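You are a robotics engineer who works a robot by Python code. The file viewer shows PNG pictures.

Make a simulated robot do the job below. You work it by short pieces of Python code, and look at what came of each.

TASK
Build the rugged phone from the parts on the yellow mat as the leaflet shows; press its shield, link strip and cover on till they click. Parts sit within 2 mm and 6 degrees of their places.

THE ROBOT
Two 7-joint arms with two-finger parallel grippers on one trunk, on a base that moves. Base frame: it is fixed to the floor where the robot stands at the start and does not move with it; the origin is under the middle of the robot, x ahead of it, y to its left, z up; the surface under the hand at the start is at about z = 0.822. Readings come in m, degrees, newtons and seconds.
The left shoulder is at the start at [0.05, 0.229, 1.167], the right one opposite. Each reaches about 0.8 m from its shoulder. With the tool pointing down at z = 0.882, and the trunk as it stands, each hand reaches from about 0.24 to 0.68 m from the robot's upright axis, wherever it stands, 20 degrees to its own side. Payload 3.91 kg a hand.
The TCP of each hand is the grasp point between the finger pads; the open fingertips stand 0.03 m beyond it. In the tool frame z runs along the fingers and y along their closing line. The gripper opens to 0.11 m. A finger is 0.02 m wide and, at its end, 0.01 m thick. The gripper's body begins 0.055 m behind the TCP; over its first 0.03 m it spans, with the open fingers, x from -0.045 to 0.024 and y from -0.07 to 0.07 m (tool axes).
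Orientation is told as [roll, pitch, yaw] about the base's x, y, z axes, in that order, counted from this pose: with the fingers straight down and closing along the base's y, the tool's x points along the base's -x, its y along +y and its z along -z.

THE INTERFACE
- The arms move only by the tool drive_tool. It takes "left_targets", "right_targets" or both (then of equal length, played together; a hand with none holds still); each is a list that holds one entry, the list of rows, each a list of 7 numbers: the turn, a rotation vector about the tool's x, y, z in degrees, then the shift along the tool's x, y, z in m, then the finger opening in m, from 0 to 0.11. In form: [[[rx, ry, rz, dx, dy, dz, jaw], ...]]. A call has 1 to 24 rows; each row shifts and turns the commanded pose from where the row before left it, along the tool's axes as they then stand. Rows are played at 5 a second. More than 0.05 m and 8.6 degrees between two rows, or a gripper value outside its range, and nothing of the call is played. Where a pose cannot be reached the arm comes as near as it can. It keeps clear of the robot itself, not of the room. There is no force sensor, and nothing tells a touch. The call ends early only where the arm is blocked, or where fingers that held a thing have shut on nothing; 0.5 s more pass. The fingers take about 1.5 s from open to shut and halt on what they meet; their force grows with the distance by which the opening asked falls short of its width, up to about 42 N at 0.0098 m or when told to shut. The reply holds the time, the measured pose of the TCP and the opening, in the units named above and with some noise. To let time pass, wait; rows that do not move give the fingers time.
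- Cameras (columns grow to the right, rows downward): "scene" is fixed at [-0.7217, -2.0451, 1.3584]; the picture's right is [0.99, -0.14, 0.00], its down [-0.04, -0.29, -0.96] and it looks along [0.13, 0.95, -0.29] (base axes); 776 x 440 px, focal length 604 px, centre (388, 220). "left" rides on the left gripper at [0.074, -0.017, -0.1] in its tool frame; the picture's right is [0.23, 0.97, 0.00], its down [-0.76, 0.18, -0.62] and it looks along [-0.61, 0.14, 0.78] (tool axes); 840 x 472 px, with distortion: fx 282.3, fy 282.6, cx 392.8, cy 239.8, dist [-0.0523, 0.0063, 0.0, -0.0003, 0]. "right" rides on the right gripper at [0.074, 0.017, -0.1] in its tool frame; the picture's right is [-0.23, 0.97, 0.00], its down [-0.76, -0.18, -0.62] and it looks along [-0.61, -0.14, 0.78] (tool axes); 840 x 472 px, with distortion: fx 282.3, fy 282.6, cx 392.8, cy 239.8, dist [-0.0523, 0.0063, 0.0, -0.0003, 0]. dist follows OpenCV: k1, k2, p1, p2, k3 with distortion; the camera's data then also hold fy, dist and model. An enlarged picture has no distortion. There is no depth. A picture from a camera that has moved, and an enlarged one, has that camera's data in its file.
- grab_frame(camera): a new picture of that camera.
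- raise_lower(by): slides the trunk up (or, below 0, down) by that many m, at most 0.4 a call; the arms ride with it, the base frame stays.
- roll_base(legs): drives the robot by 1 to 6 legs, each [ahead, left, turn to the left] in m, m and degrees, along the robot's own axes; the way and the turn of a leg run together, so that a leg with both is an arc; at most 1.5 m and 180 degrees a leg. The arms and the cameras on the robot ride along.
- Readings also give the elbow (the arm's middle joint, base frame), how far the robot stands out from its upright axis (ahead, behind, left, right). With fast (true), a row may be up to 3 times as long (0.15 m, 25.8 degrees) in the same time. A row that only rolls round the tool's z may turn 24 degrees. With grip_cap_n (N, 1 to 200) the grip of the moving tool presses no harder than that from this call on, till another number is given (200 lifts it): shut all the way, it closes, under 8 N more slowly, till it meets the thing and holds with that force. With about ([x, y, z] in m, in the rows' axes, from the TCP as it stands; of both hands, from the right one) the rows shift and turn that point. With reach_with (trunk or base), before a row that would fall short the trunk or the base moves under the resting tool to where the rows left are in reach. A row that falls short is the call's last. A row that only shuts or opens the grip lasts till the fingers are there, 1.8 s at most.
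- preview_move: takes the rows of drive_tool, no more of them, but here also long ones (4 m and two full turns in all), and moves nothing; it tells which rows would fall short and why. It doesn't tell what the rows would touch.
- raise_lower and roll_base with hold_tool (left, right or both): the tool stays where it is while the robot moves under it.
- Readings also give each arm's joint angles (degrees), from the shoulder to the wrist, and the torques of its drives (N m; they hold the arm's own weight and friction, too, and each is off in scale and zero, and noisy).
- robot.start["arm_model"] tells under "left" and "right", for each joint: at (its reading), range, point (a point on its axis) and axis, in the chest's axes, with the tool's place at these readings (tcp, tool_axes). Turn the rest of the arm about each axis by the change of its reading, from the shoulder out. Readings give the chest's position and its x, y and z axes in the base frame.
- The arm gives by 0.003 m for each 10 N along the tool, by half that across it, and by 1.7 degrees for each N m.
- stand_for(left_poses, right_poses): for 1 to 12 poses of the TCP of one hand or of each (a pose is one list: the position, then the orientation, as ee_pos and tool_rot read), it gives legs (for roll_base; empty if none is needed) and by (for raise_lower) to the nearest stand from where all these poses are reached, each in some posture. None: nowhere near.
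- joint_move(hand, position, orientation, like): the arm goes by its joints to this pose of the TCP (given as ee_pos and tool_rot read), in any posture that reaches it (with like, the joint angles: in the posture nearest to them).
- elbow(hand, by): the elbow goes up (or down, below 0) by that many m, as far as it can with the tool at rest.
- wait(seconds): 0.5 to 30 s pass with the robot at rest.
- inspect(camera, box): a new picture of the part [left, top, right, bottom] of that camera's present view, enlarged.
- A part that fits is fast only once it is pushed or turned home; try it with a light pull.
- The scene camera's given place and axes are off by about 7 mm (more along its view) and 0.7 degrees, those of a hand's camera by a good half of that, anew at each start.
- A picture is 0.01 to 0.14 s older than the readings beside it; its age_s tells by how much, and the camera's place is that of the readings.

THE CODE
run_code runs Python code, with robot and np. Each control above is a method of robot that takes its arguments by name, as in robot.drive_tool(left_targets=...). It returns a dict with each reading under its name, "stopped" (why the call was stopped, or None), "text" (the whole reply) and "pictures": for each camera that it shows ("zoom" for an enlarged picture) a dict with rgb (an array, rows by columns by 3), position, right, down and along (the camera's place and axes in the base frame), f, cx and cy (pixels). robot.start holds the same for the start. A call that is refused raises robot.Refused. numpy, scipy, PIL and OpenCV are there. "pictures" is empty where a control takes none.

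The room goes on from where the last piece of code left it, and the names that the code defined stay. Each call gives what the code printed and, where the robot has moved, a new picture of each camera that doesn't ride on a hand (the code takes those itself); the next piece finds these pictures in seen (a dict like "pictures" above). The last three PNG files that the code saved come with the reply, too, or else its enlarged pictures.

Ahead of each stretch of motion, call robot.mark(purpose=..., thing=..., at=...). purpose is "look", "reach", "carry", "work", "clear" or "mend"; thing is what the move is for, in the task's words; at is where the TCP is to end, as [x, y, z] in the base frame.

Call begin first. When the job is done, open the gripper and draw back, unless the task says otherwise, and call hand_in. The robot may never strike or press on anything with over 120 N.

Request:
begin()

```text
The code runs in /workdir/runs/start0.
clock: 0.0
left_ee_pos: [0.3425, 0.2385, 1.1199]
left_tool_rot: [0.0, 0.0, 0.2]
left_width: 0.1101
left_joint angles: [-25.1, 128.0, 43.5, 123.2, 125.0, -81.3, 52.8]
left_joint torques: [7.38, 4.78, 4.24, -3.13, 0.03, 0.04, 0.04]
left_elbow: [0.1451, 0.4657, 1.3452]
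right_ee_pos: [0.41, -0.0709, 1.1212]
right_tool_rot: [0.0, 0.0, -0.1]
right_width: 0.1097
right_joint angles: [93.5, 24.1, -67.7, 101.1, -81.8, 112.6, -100.7]
right_joint torques: [12.32, -0.87, 7.54, -0.19, -0.29, 0.06, 0.05]
right_elbow: [0.342, -0.3375, 1.1915]
trunk travel left (down, up): [-0.387, 0.116]
robot x, y, heading: [0.0032, -0.0013, 0.1]
stands out: [0.455, 0.295, 0.537, 0.404]
chest position: [-0.0002, 0.0006, 1.1671]
chest axes: [[1.0, 0.0, 0.0], [0.0, 1.0, 0.0], [0.0, 0.0, 1.0]]
at 0 s; pictures: scene
```

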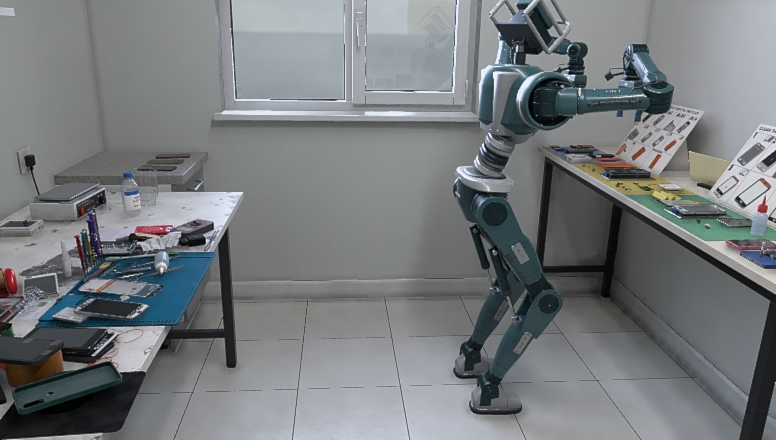

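```python
from PIL import Image
import json
def save(p,name): Image.fromarray(p['rgb']).save(name)
print({k:(v if k not in('pictures','text') else None) for k,v in robot.start.items()})
for c in ('left','right'):
    r=robot.grab_frame(camera=c); p=r['pictures'][c]; save(p,c+'.png'); print({k:v for k,v in p.items() if k!='rgb'})
r=robot.inspect(camera='scene',box=[540,90,776,270]); save(r['pictures']['zoom'],'z.png')
```

```text
{'stopped': None, 'text': None, 'clock': 0.0, 'left_ee_pos': [0.3425, 0.2385, 1.1199], 'left_tool_rot': [0.0, 0.0, 0.2], 'left_width': 0.1101, 'left_joint angles': [-25.1, 128.0, 43.5, 123.2, 125.0, -81.3, 52.8], 'left_joint torques': [7.38, 4.78, 4.24, -3.13, 0.03, 0.04, 0.04], 'left_elbow': [0.1451, 0.4657, 1.3452], 'right_ee_pos': [0.41, -0.0709, 1.1212], 'right_tool_rot': [0.0, 0.0, -0.1], 'right_width': 0.1097, 'right_joint angles': [93.5, 24.1, -67.7, 101.1, -81.8, 112.6, -100.7], 'right_joint torques': [12.32, -0.87, 7.54, -0.19, -0.29, 0.06, 0.05], 'right_elbow': [0.342, -0.3375, 1.1915], 'trunk travel left (down, up)': [-0.387, 0.116], 'robot x, y, heading': [0.0032, -0.0013, 0.1], 'stands out': [0.455, 0.295, 0.537, 0.404], 'chest position': [-0.0002, 0.0006, 1.1671], 'chest axes': [[1.0, 0.0, 0.0], [0.0, 1.0, 0.0], [0.0, 0.0, 1.0]], 'pictures': None, 'arm_model': {'left': {'at': [-25.07, 128.0, 43.49, 123.24, 124.98, -81.25, 52.78], 'range': [[-66.0, 170.0], [-23.0, 147.0], [-147.0, 147.0], [2.0, 144.0], [-164.0, 164.0], [-115.0, 115.0], [-172.0, 172.0]], 'point': [[0.05, 0.1646, 0.0], [0.05, 0.229, 0.0], [0.0743, 0.3023, 0.0519], [0.1486, 0.4648, 0.1765], [0.2202, 0.3979, 0.1733], [0.3424, 0.2375, 0.1423], [0.3424, 0.2375, 0.0873]], 'axis': [[0.0, -1.0, 0.0], [0.9058, 0.0, -0.4238], [-0.2609, -0.7881, -0.5576], [0.3811, 0.4466, -0.8095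], [-0.5989, 0.7863, 0.1519], [-0.7956, -0.6058, -0.0006], [-0.0006, -0.0003, 1.0]], 'slides': [False, False, False, False, False, False, False], 'tcp': [0.3425, 0.2375, -0.0477], 'tool_axes': [[-1.0, -0.0012, -0.0006], [-0.0012, 1.0, 0.0003], [0.0006, 0.0003, -1.0]]}, 'right': {'at': [93.53, 24.08, -67.68, 101.06, -81.75, 112.59, -100.73], 'range': [[-66.0, 170.0], [-23.0, 147.0], [-147.0, 147.0], [2.0, 144.0], [-164.0, 164.0], [-115.0, 115.0], [-172.0, 172.0]], 'point': [[0.05, -0.1646, 0.0], [0.05, -0.229, 0.0], [0.1347, -0.267, 0.0052], [0.3395, -0.3386, 0.0255], [0.3753, -0.2563, 0.065], [0.4104, -0.0712, 0.1434], [0.4104, -0.0712, 0.0884]], 'axis': [[0.0, -1.0, 0.0], [0.0616, 0.0, -0.9981], [0.9112, -0.4081, 0.0563], [-0.2117, -0.3467, 0.9138], [0.172, 0.9071, 0.3841], [-0.9825, 0.1863, 0.0], [0.0, 0.0, -1.0]], 'slides': [False, False, False, False, False, False, False], 'tcp': [0.4104, -0.0713, -0.0466], 'tool_axes': [[-1.0, 0.0001, 0.0], [0.0001, 1.0, 0.0], [0.0, 0.0, -1.0]]}}}
{'position': array([0.2678, 0.2197, 1.2203]), 'right': array([-0.2278,  0.9737, -0.    ]), 'down': array([0.7614, 0.1782, 0.6234]), 'along': array([ 0.607 ,  0.1421, -0.782 ]), 'f': 282.3, 'cx': 392.8, 'cy': 239.8, 'fy': 282.6, 'dist': array([-0.0523,  0.0063,  0.    , -0.0003,  0.    ]), 'model': 'radial', 'age_s': 0.033}
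{'position': array([ 0.3382, -0.0538,  1.2201]), 'right': array([0.2272, 0.9738, 0.0012]), 'down': array([ 0.7612, -0.1784,  0.6235]), 'along': array([ 0.6075, -0.1407, -0.7818]), 'f': 282.3, 'cx': 392.8, 'cy': 239.8, 'fy': 282.6, 'dist': array([-0.0523,  0.0063,  0.    , -0.0003,  0.    ]), 'model': 'radial', 'age_s': 0.045}
at 0 s; pictures: left.png, right.png, z.png
```

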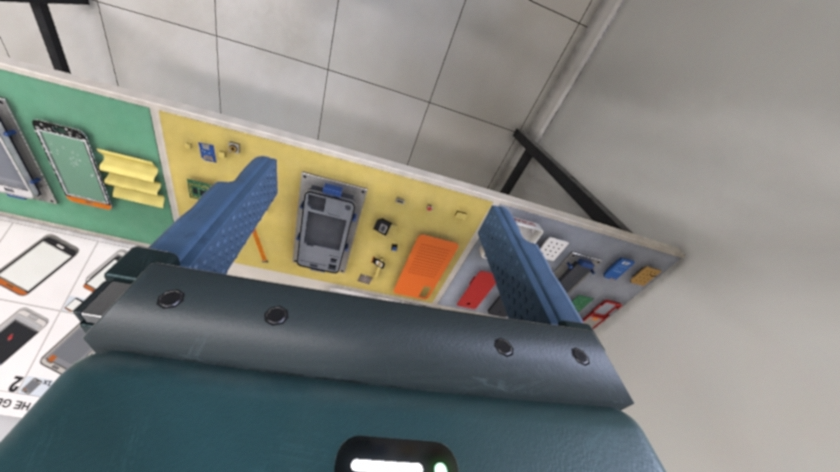

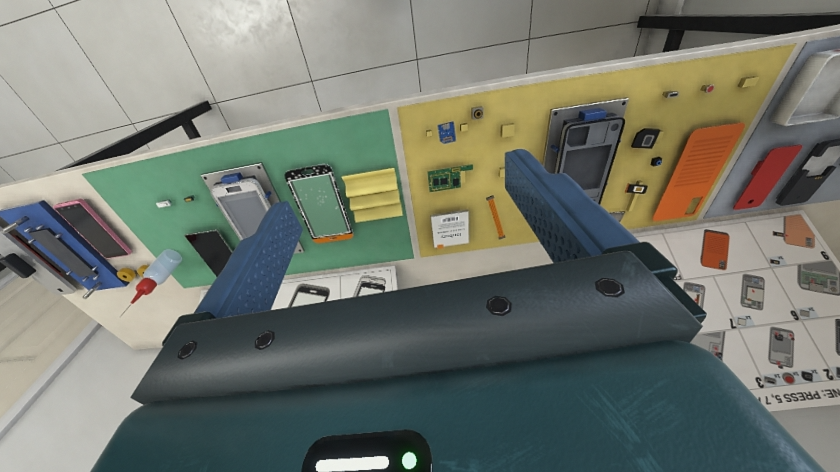

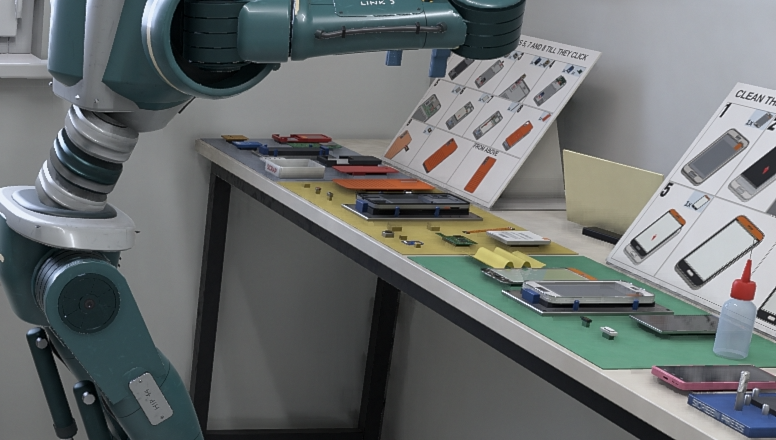

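```python
def zoom(c,box,name,rot=False):
    r=robot.inspect(camera=c,box=[int(b) for b in box]); p=r['pictures']['zoom']
    im=Image.fromarray(p['rgb'])
    if rot: im=im.rotate(180)
    if name: im.save(name)
    return p
p=zoom('scene',[610,100,720,180],'a.png'); print({k:v for k,v in p.items() if k!='rgb'},p['rgb'].shape)
p=zoom('right',[660,200,840,420],'b.png',True); print({k:v for k,v in p.items() if k!='rgb'},p['rgb'].shape)
p=zoom('right',[400,60,780,270],'c.png',True); print({k:v for k,v in p.items() if k!='rgb'},p['rgb'].shape)
```

```text
{'position': array([-0.7217, -2.0451,  1.3584]), 'right': array([ 0.9906, -0.1366,  0.    ]), 'down': array([-0.0399, -0.2893, -0.9564]), 'along': array([ 0.1306,  0.9474, -0.2921]), 'f': 3324.4, 'cx': -1135.5, 'cy': 660.0, 'age_s': 0.089} (440, 776, 3)
{'position': array([ 0.3382, -0.0538,  1.2201]), 'right': array([0.2272, 0.9738, 0.0012]), 'down': array([ 0.7612, -0.1784,  0.6235]), 'along': array([ 0.6075, -0.1407, -0.7818]), 'f': 544.0, 'cx': -129.9, 'cy': 85.4, 'age_s': 0.045} (475, 840, 3)
{'position': array([ 0.3382, -0.0538,  1.2201]), 'right': array([0.2272, 0.9738, 0.0012]), 'down': array([ 0.7612, -0.1784,  0.6235]), 'along': array([ 0.6075, -0.1407, -0.7818]), 'f': 561.3, 'cx': -14.4, 'cy': 402.3, 'age_s': 0.045} (475, 840, 3)
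at 0 s; pictures: a.png, b.png, c.png
```

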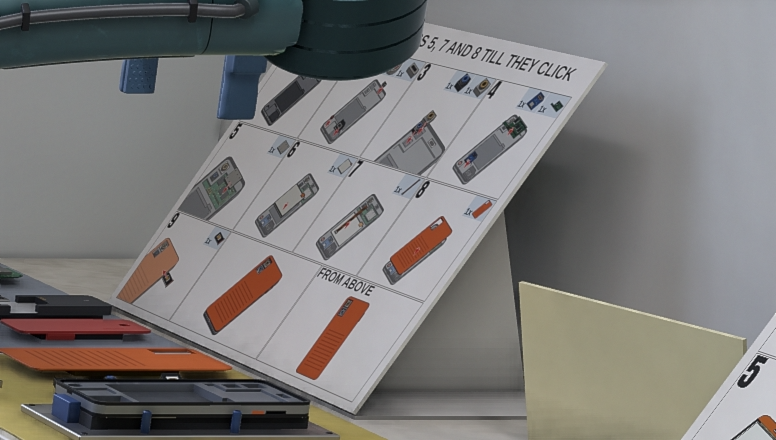

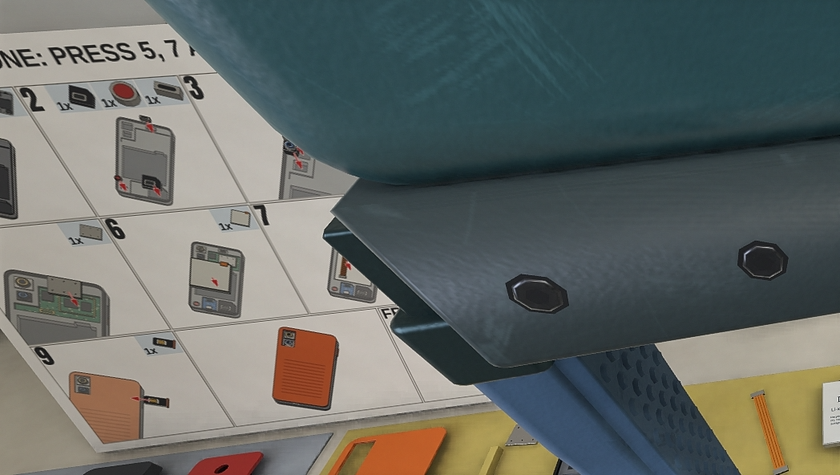

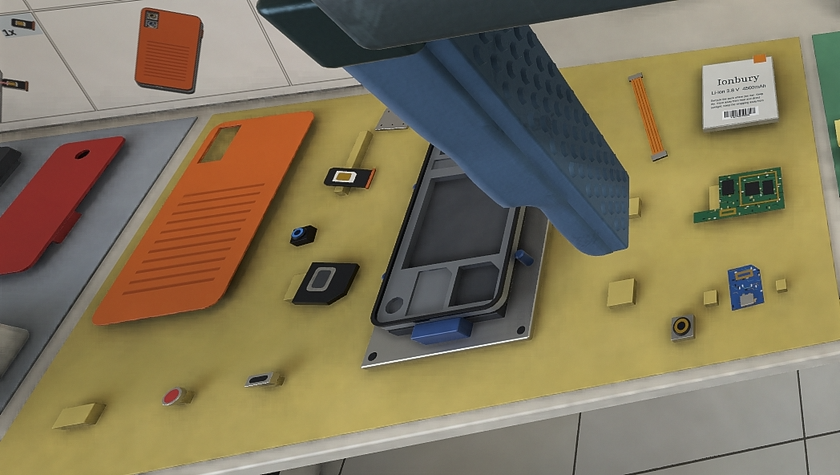

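```python
p=zoom('right',[730,315,840,400],'a.png',True); print(p['f'])
p=zoom('right',[715,250,840,325],'b.png',True); print(p['f'])
p=zoom('right',[690,205,830,275],'c.png',True); print(p['f'])
```

```text
1363.5
1528.9
1381.0
at 0 s; pictures: a.png, b.png, c.png
```

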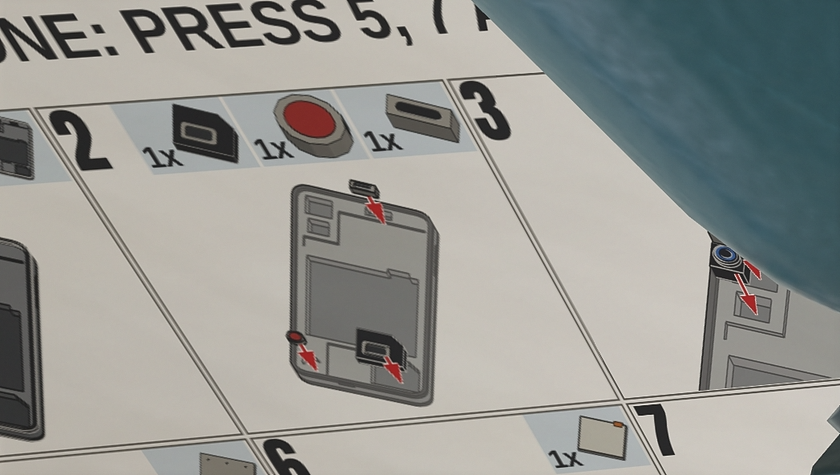

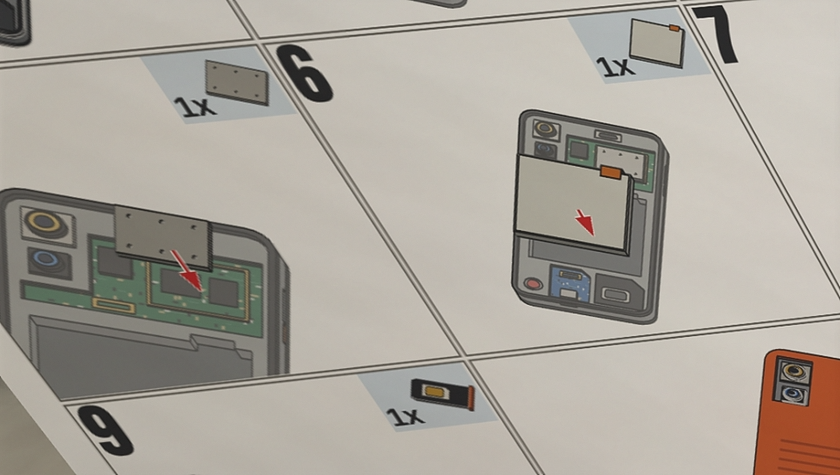

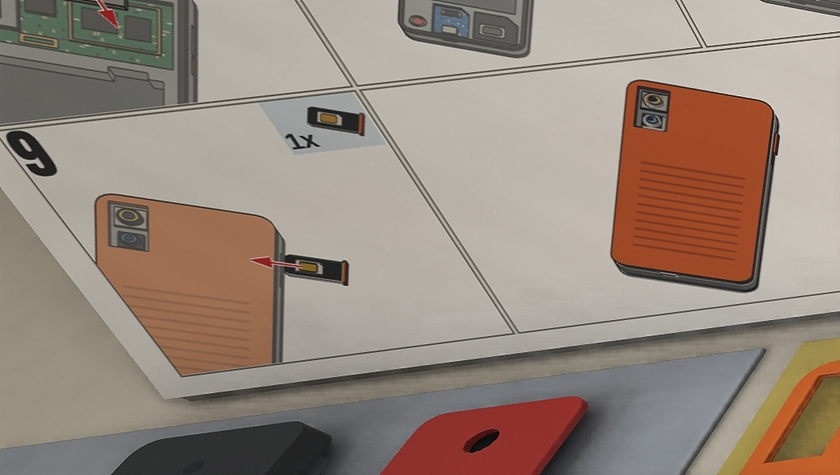

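```python
import cv2
p=zoom('scene',[640,104,700,138],'a.png'); print(p['f'])
p=zoom('scene',[630,125,690,159],'b.png'); print(p['f'])
p=zoom('left',[280,160,480,310],'c.png',True); print(p['f'])
```

```text
7817.5
7817.5
883.4
at 0 s; pictures: a.png, b.png, c.png
```

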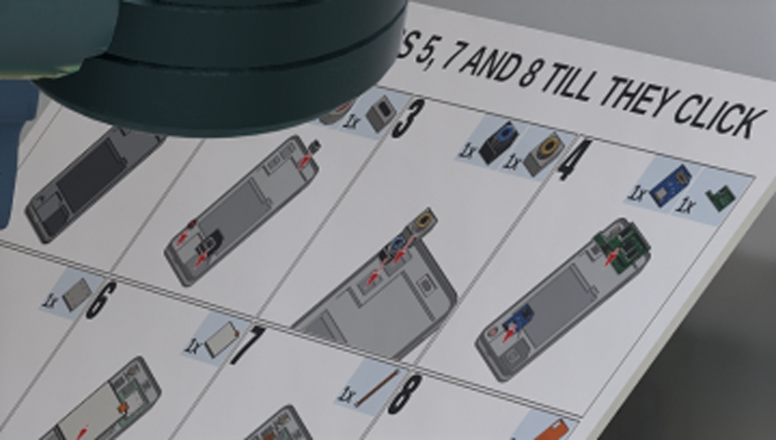

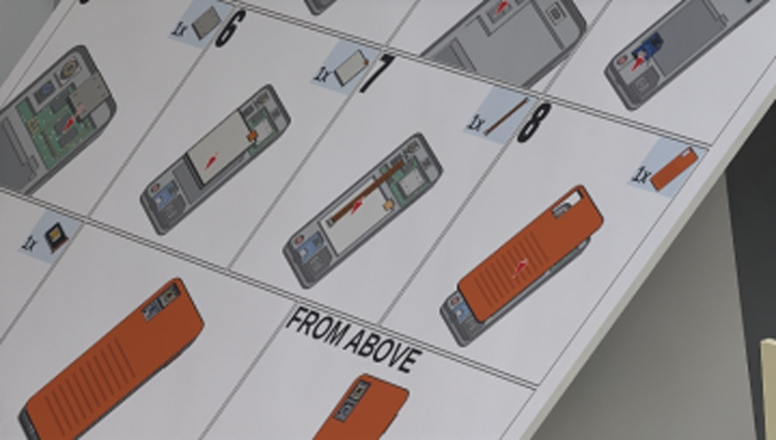

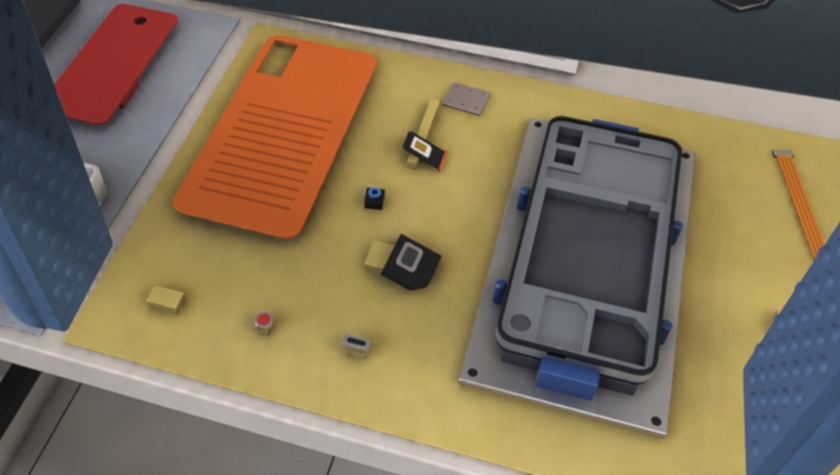

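```python
from scipy.spatial.transform import Rotation as Rot
from PIL import ImageDraw
def camR(p): return np.array([p['right'],p['down'],p['along']])
def proj(p,X):
    X=np.asarray(X,float); c=(X-p['position'])@camR(p).T
    x=c[...,0]/c[...,2]; y=c[...,1]/c[...,2]
    if 'dist' in p:
        k1,k2,p1,p2,k3=p['dist']; r2=x*x+y*y; s=1+k1*r2+k2*r2*r2+k3*r2**3
        x,y=x*s+2*p1*x*y+p2*(r2+2*x*x), y*s+p1*(r2+2*y*y)+2*p2*x*y
    return np.stack([p['f']*x+p['cx'],p.get('fy',p['f'])*y+p['cy']],-1)
def ray(p,u,v):
    if 'dist' in p:
        K=np.array([[p['f'],0,p['cx']],[0,p['fy'],p['cy']],[0,0,1]])
        x,y=cv2.undistortPoints(np.array([[[u,v]]],float),K,np.array(p['dist']))[0,0]
    else: x,y=(u-p['cx'])/p['f'],(v-p['cy'])/p['f']
    d=np.array([x,y,1])@camR(p); return d/np.linalg.norm(d)
def onz(p,u,v,z):
    d=ray(p,u,v); return p['position']+d*(z-p['position'][2])/d[2]
def tri(obs):
    A=np.zeros((3,3)); b=np.zeros(3)
    for p,u,v in obs:
        d=ray(p,u,v); M=np.eye(3)-np.outer(d,d); A+=M; b+=M@p['position']
    X=np.linalg.solve(A,b)
    return X,[np.linalg.norm(np.cross(X-p['position'],ray(p,u,v))) for p,u,v in obs]
def ortho(ps,x0,x1,y0,y1,z,res):
    # up = +x, left = +y
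    xs=x1-(np.arange(int(round((x1-x0)/res)))+.5)*res; ys=y1-(np.arange(int(round((y1-y0)/res)))+.5)*res
    X=np.stack(list(np.meshgrid(xs,ys,indexing='ij'))+[np.full((len(xs),len(ys)),z)],-1)
    out=np.zeros(X.shape,np.uint8); best=np.full(X.shape[:2],-1.0)
    for p in ps:
        uv=proj(p,X).astype(np.float32); h,w=p['rgb'].shape[:2]
        m=np.minimum(np.minimum(uv[...,0],w-1-uv[...,0]),np.minimum(uv[...,1],h-1-uv[...,1]))
        im=cv2.remap(p['rgb'],uv[...,0]-.5,uv[...,1]-.5,cv2.INTER_CUBIC)
        s=(m>best)&(m>0); out[s]=im[s]; best[s]=m[s]
    return out
def grid(im,x0,x1,y0,y1,res,step=0.01,lab=1,lines=False):
    I=Image.fromarray(im); d=ImageDraw.Draw(I,'RGBA'); W,H=I.size
    for i in range(int(np.ceil(x0/step)),int(x1/step)+1):
        v=(x1-i*step)/res; d.line([(0,v),(W if lines else 8,v)],fill=(255,0,255,90 if lines else 255))
        if i%lab==0: d.text((9,v-5),'%.0f'%(i*step*1000),fill=(255,0,0))
    for i in range(int(np.ceil(y0/step)),int(y1/step)+1):
        u=(y1-i*step)/res; d.line([(u,0),(u,H if lines else 8)],fill=(255,0,255,90 if lines else 255))
        if i%lab==0: d.text((u-8,9),'%.0f'%(i*step*1000),fill=(255,0,0))
    return I
def tiles(c,u0,v0,u1,v1,w=140,h=79):
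    out=[]
    for v in np.linspace(v0,v1-h,max(1,int(np.ceil((v1-v0-10)/(h-10))))):
        for u in np.linspace(u0,u1-w,max(1,int(np.ceil((u1-u0-10)/(w-10))))):
            out.append(zoom(c,[u,v,u+w,v+h],None))
    return out
L0=tiles('left',150,100,500,315); R0=tiles('right',390,35,810,265)
print(len(L0),len(R0))
B=(0.28,0.62,-0.10,0.50)
grid(ortho(L0,*B,0.835,0.0004),*B,0.0004,lab=2).save('a.png')
grid(ortho(R0,*B,0.835,0.0004),*B,0.0004,lab=2).save('b.png')
```

```text
9 16
at 0 s; pictures: a.png, b.png
```

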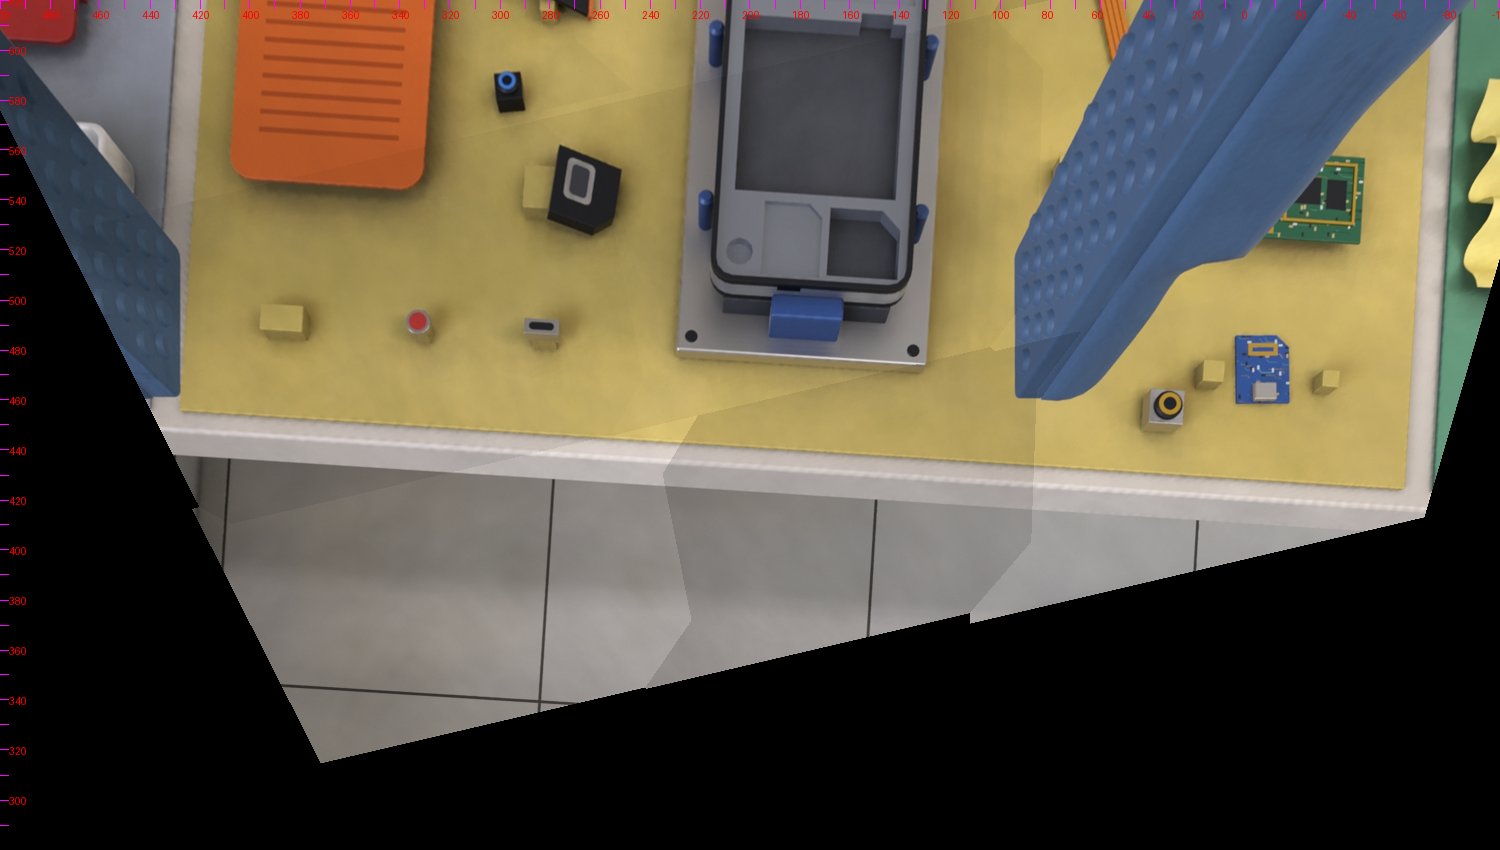

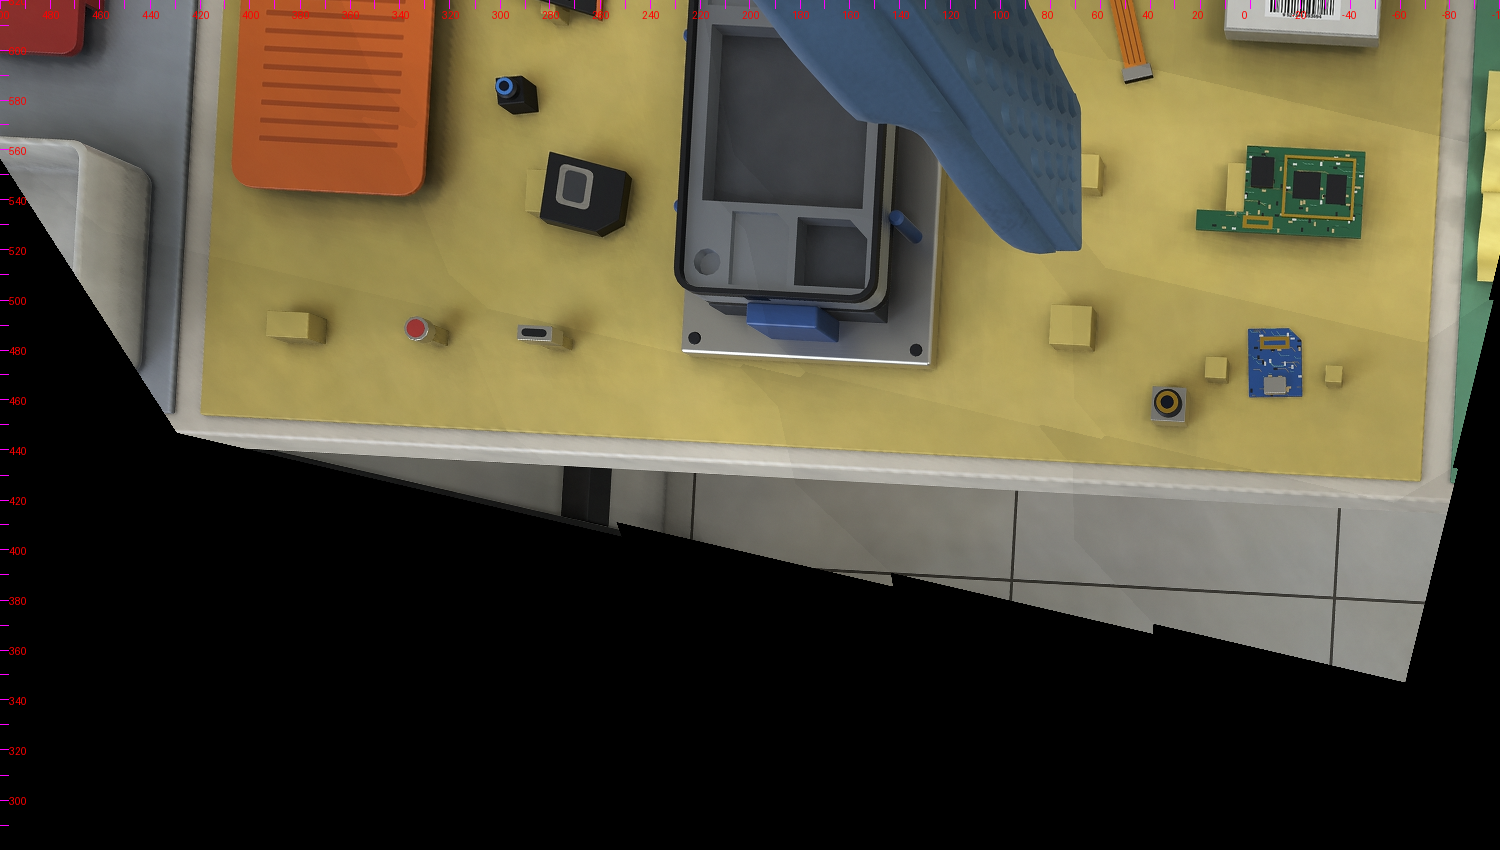

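```python
B=(0.42,0.76,-0.10,0.44)
grid(ortho(L0,*B,0.835,0.00035),*B,0.00035,lab=2).save('a.png')
grid(ortho(R0,*B,0.835,0.00035),*B,0.00035,lab=2).save('b.png')
S0=zoom('scene',[572,150,702,205],'c.png')
```

```text
at 0 s; pictures: a.png, b.png, c.png
```

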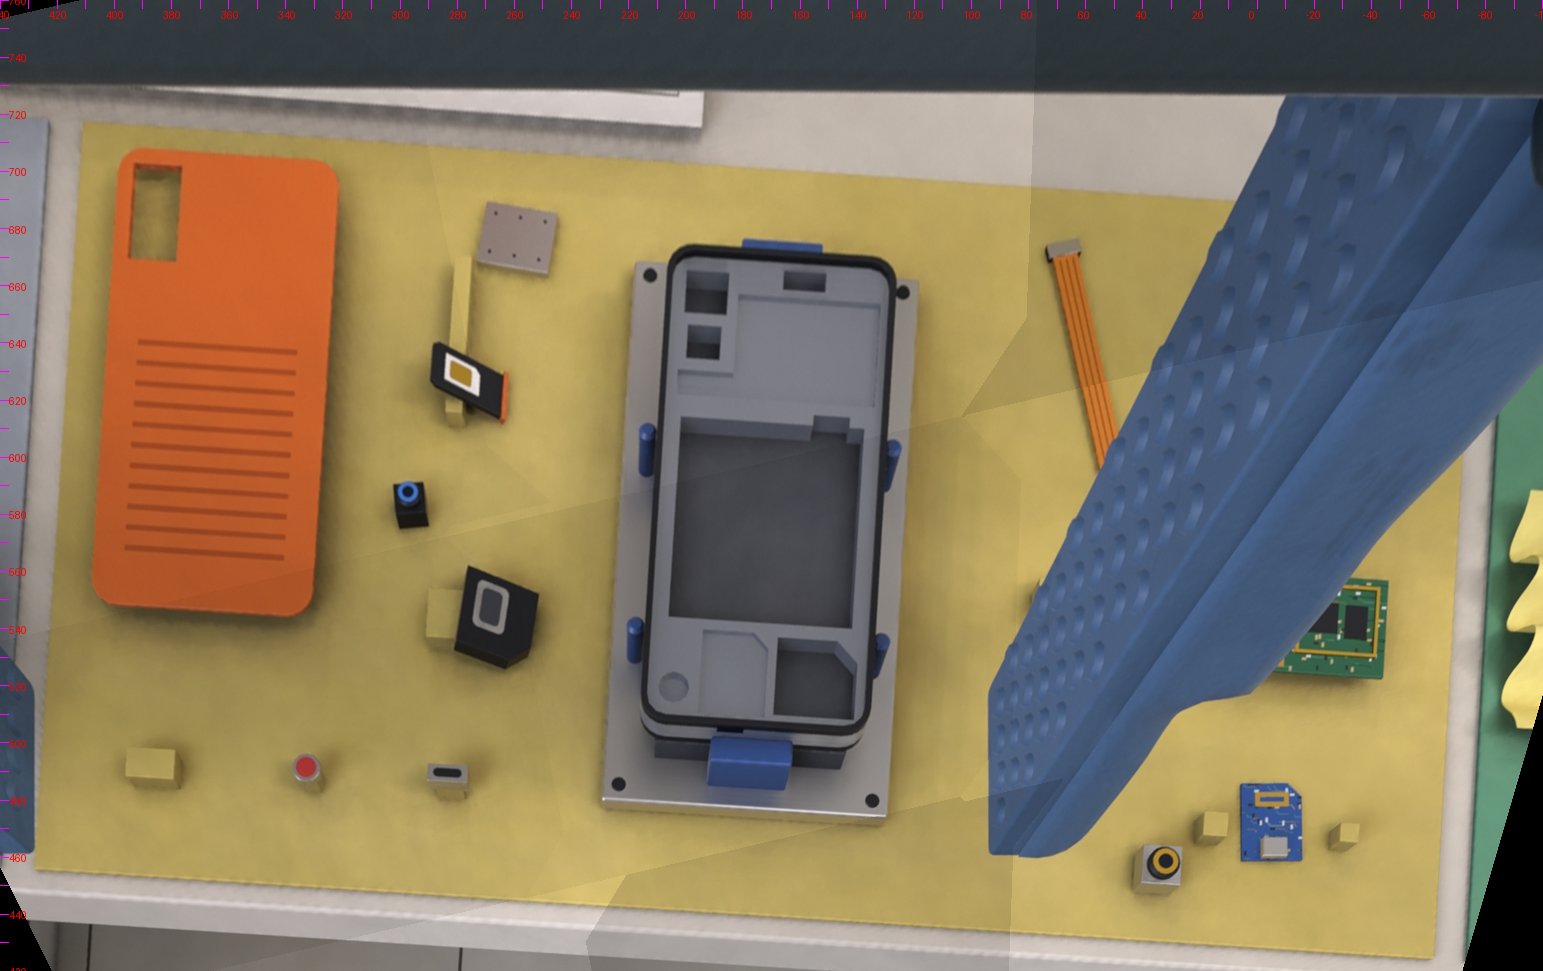

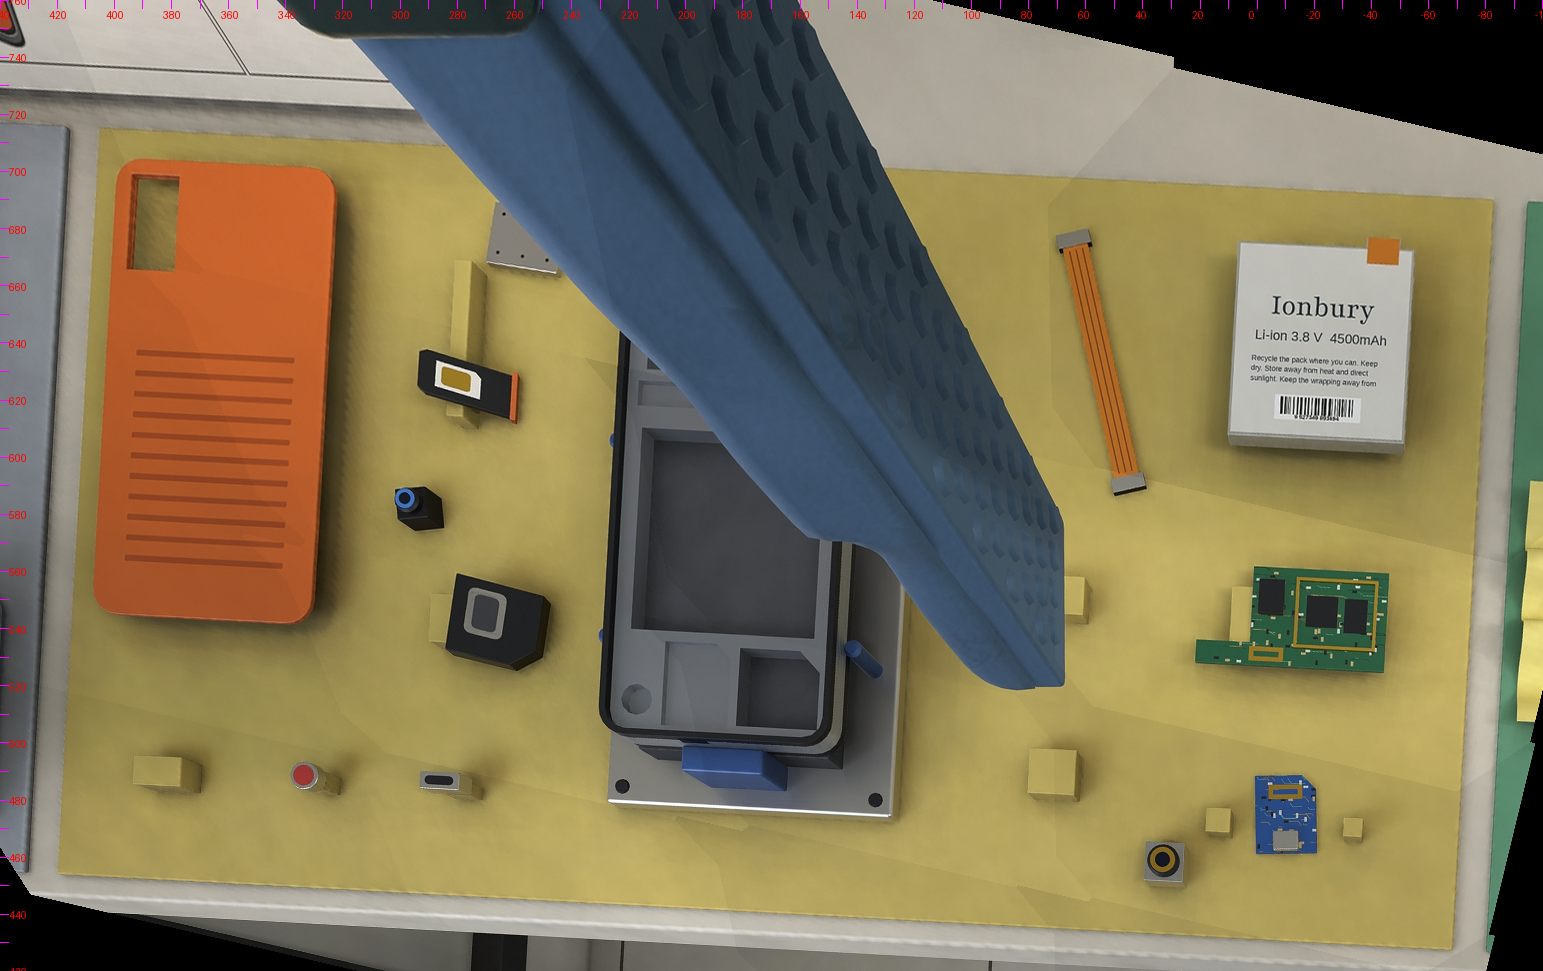

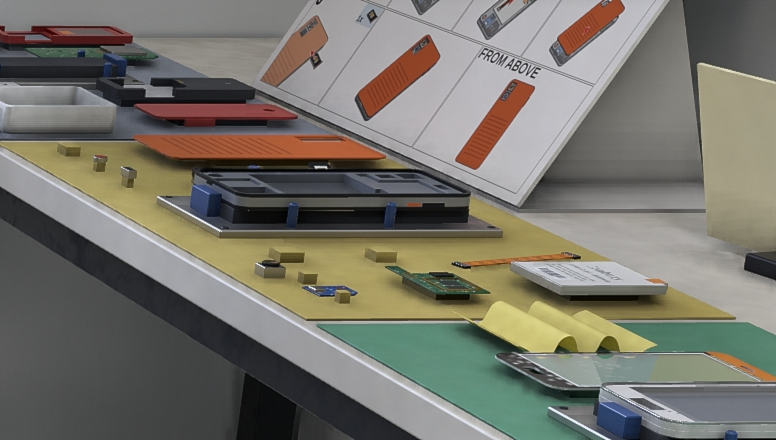

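```python
def crop(p,X,half,scale):
    uv=proj(p,X); d=np.linalg.norm(np.array(X)-p['position']); 
    M=np.array([[scale,0,half-scale*(uv[0]-.5)-.5],[0,scale,half-scale*(uv[1]-.5)-.5]])
    return cv2.warpAffine(p['rgb'],M,(2*half,2*half),flags=cv2.INTER_CUBIC)
def virt(p,X,size,n=500,up=(0,0,1),nh=None):
    # virtual camera from p's place looking straight at X; size = metres across
    nh=nh or n
    X=np.array(X,float); a=X-p['position']; d=np.linalg.norm(a); a/=d
    r=np.cross(a,up); r/=np.linalg.norm(r); dn=np.cross(a,r)
    q={'position':p['position'],'right':r,'down':dn,'along':a,'f':n*d/size,'cx':n/2,'cy':nh/2}
    u,v=np.meshgrid(np.arange(n)+.5,np.arange(nh)+.5)
    P=p['position']+a+((u-n/2)/q['f'])[...,None]*r+((v-nh/2)/q['f'])[...,None]*dn
    uv=proj(p,P).astype(np.float32)
    q['rgb']=cv2.remap(p['rgb'],uv[...,0]-.5,uv[...,1]-.5,cv2.INTER_CUBIC)
    return q
FULL={}
def full(c):
    r=robot.grab_frame(camera=c); FULL[c]=r['pictures'][c]; return r
def zat(c,X,w=None):
    p=FULL[c]; H,W=p['rgb'].shape[:2]; w=w or W/6; h=w*H/W
    u,v=proj(p,X); u=np.clip(u,w/2,W-w/2); v=np.clip(v,h/2,H-h/2)
    return zoom(c,[u-w/2,v-h/2,u+w/2,v+h/2],None)
for c in('left','right','scene'): r=full(c)
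print(r['text'])
parts={'spk':(0.546,0.268,0.83),'sim':(0.628,0.275,0.83),'camb':(0.584,0.296,0.83),'motor':(0.491,0.332,0.835),'ear':(0.489,0.284,0.835),'camg':(0.458,0.032,0.83)}
rows=[]
for c in('left','right','scene'):
    rows.append(np.hstack([virt(zat(c,X),X,0.05,300)['rgb'] for X in parts.values()]))
Image.fromarray(np.vstack(rows)).save('a.png')
parts2={'sub':(0.478,-0.012,0.824),'main':(0.542,-0.018,0.83),'shield':(0.688,0.26,0.825),'s1':(0.686,0.065,0.825),'s2':(0.596,0.047,0.825)}
rows=[]
for c in('left','right','scene'):
    rows.append(np.hstack([virt(zat(c,X),X,0.07,360)['rgb'] for X in parts2.values()]))
Image.fromarray(np.vstack(rows)).save('b.png')
X=(0.57,0.175,0.845)
Image.fromarray(virt(zat('scene',X),X,0.24,1600,nh=600)['rgb']).save('c.png')
```

```text
taken
at 0 s; pictures: a.png, b.png, c.png
```

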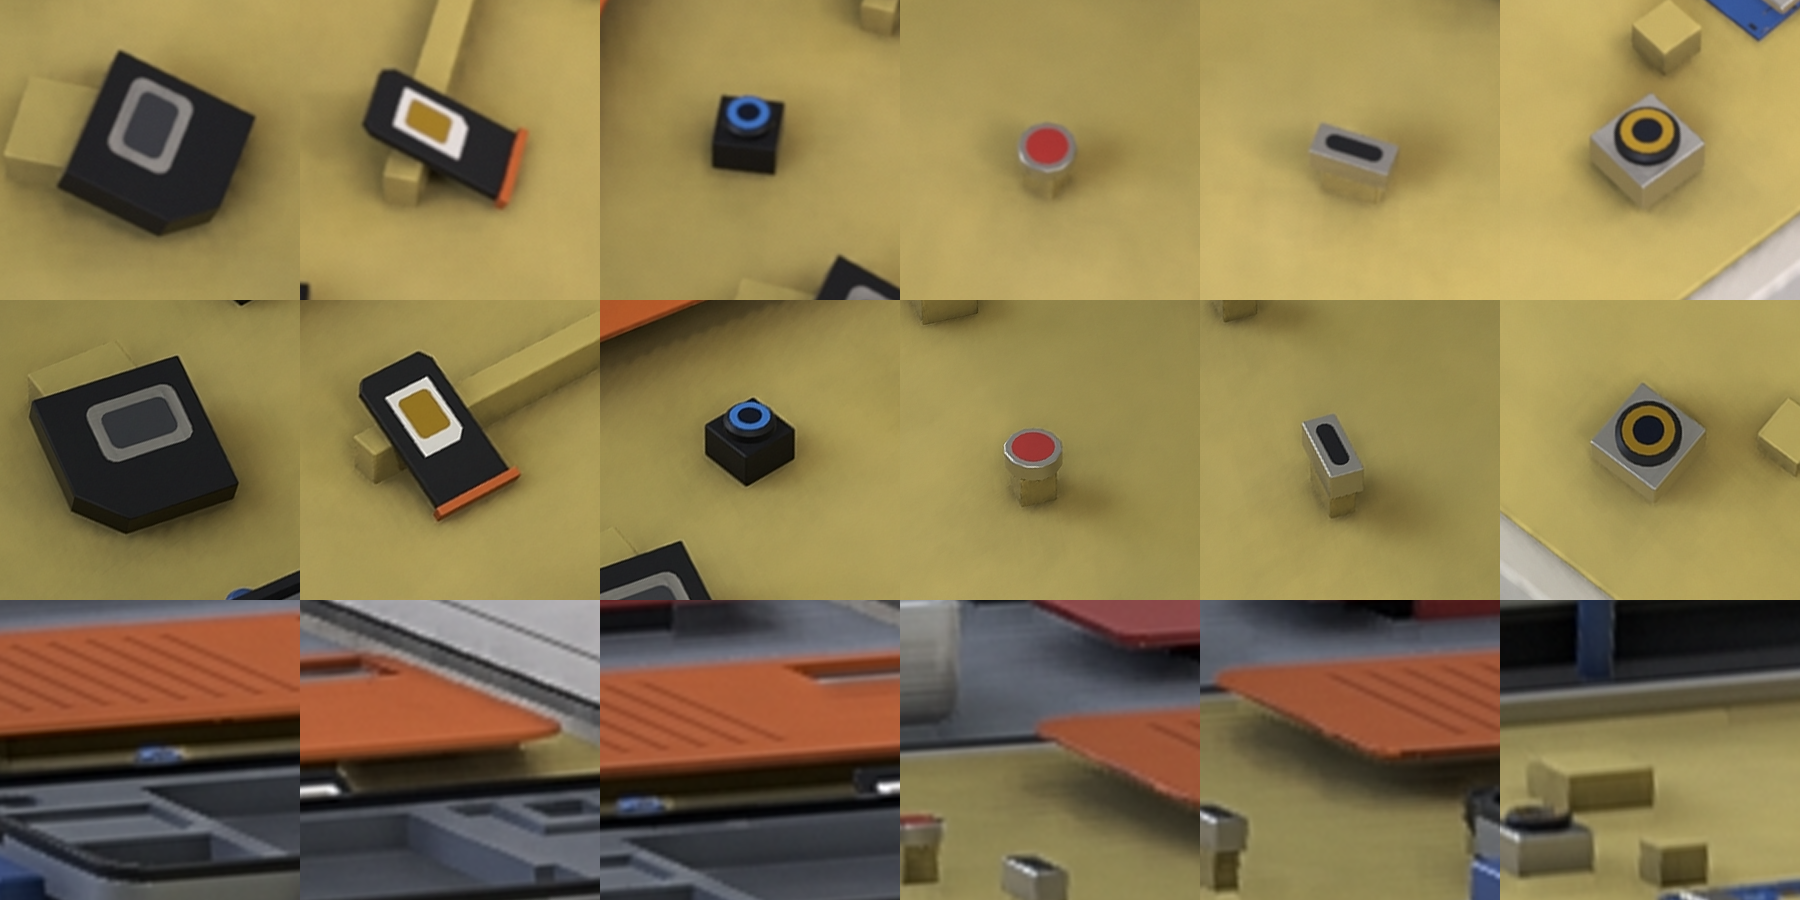

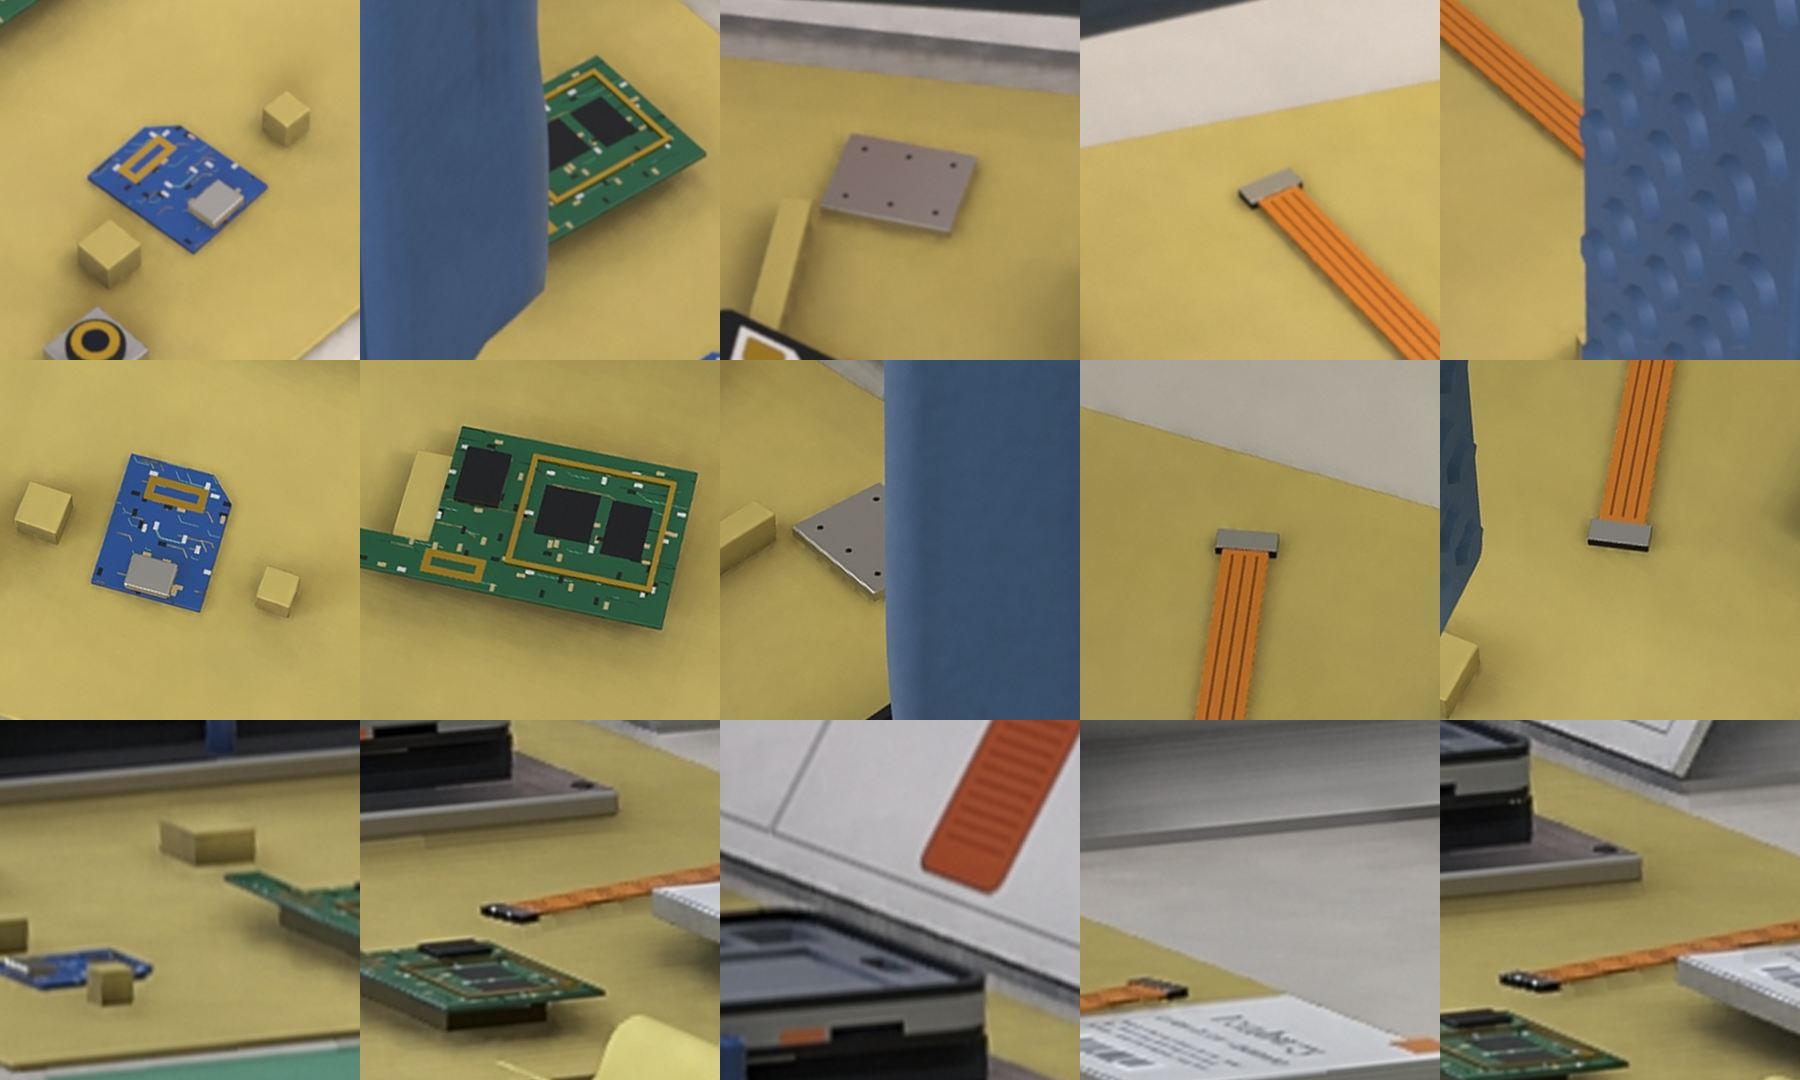

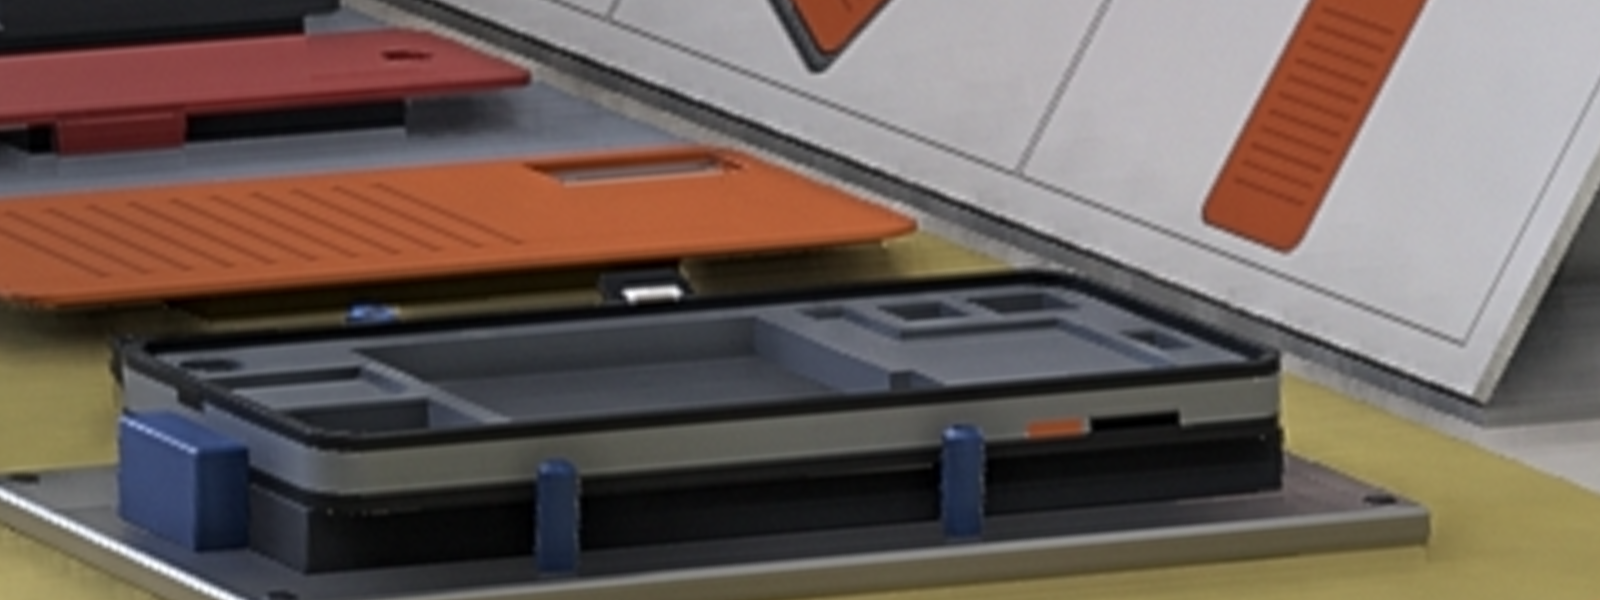

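```python
np.set_printoptions(precision=4,suppress=True,linewidth=160)
r=full('right'); print(r.keys())
for i in range(3):
    r=full('right'); print(FULL['right']['position'],FULL['right']['along'],r.get('right_ee_pos'),r.get('clock'))
r=robot.preview_move(right_targets=[[[0,0,0,0,0,0.01,0.11]]]); print(r)
for i in range(4):
    r=robot.wait(seconds=0.5); full('right'); full('left')
    print(r['clock'],r['right_ee_pos'],r['right_tool_rot'],r['right_width'],FULL['right']['position'],FULL['right']['along'],r['right_joint angles'],r['right_joint torques'])
    print('   ',r['left_ee_pos'],r['left_tool_rot'],r['left_width'],FULL['left']['position'],FULL['left']['along'])
zoom('right',[480,130,720,330],'a.png',True); zoom('right',[140,180,340,340],'b.png',True)
zoom('scene',[580,40,700,125],'c.png')
```

```text
dict_keys(['stopped', 'text', 'taken', 'pictures'])
[ 0.3382 -0.0538  1.2201] [ 0.6075 -0.1407 -0.7818] None None
[ 0.3382 -0.0538  1.2201] [ 0.6075 -0.1407 -0.7818] None None
[ 0.3382 -0.0538  1.2201] [ 0.6075 -0.1407 -0.7818] None None
{'stopped': None, 'text': 'every row is in reach', 'every row is in reach': '', 'pictures': {}}
0.5 [0.41, -0.0708, 1.1212] [0.0, 0.0, -0.1] 0.1097 [ 0.3382 -0.0537  1.2202] [ 0.6074 -0.1408 -0.7818] [93.5, 24.1, -67.7, 101.1, -81.7, 112.6, -100.7] [12.52, -0.46, 7.52, 0.04, -0.24, 0.06, 0.03]
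    [0.3425, 0.2385, 1.12] [0.0, 0.0, 0.2] 0.1101 [0.2679 0.2197 1.2204] [ 0.607   0.1423 -0.7819]
1.0 [0.41, -0.0708, 1.1212] [0.0, 0.0, -0.1] 0.1097 [ 0.3382 -0.0537  1.2202] [ 0.6075 -0.1406 -0.7818] [93.5, 24.1, -67.7, 101.1, -81.8, 112.6, -100.7] [12.5, -0.38, 7.29, -0.31, -0.26, 0.03, 0.06]
    [0.3425, 0.2385, 1.1199] [0.0, 0.0, 0.2] 0.1101 [0.2678 0.2197 1.2203] [ 0.607   0.1422 -0.7819]
1.5 [0.41, -0.0708, 1.1212] [0.0, 0.0, -0.1] 0.1097 [ 0.3382 -0.0538  1.2201] [ 0.6074 -0.1407 -0.7818] [93.5, 24.1, -67.7, 101.1, -81.8, 112.6, -100.7] [12.42, -0.28, 7.68, -0.37, -0.24, 0.03, -0.01]
    [0.3425, 0.2385, 1.1199] [0.0, 0.0, 0.2] 0.1101 [0.2678 0.2197 1.2203] [ 0.607   0.1421 -0.782 ]
2.0 [0.41, -0.0709, 1.1212] [0.0, 0.0, -0.1] 0.1097 [ 0.3382 -0.0538  1.2201] [ 0.6074 -0.1407 -0.7818] [93.5, 24.1, -67.7, 101.1, -81.8, 112.6, -100.7] [12.52, -0.48, 7.9, -0.35, -0.21, 0.07, -0.01]
    [0.3425, 0.2385, 1.1199] [0.0, 0.0, 0.2] 0.1101 [0.2679 0.2197 1.2203] [ 0.607   0.1421 -0.782 ]
at 2 s; pictures: scene, a.png, b.png, c.png
```

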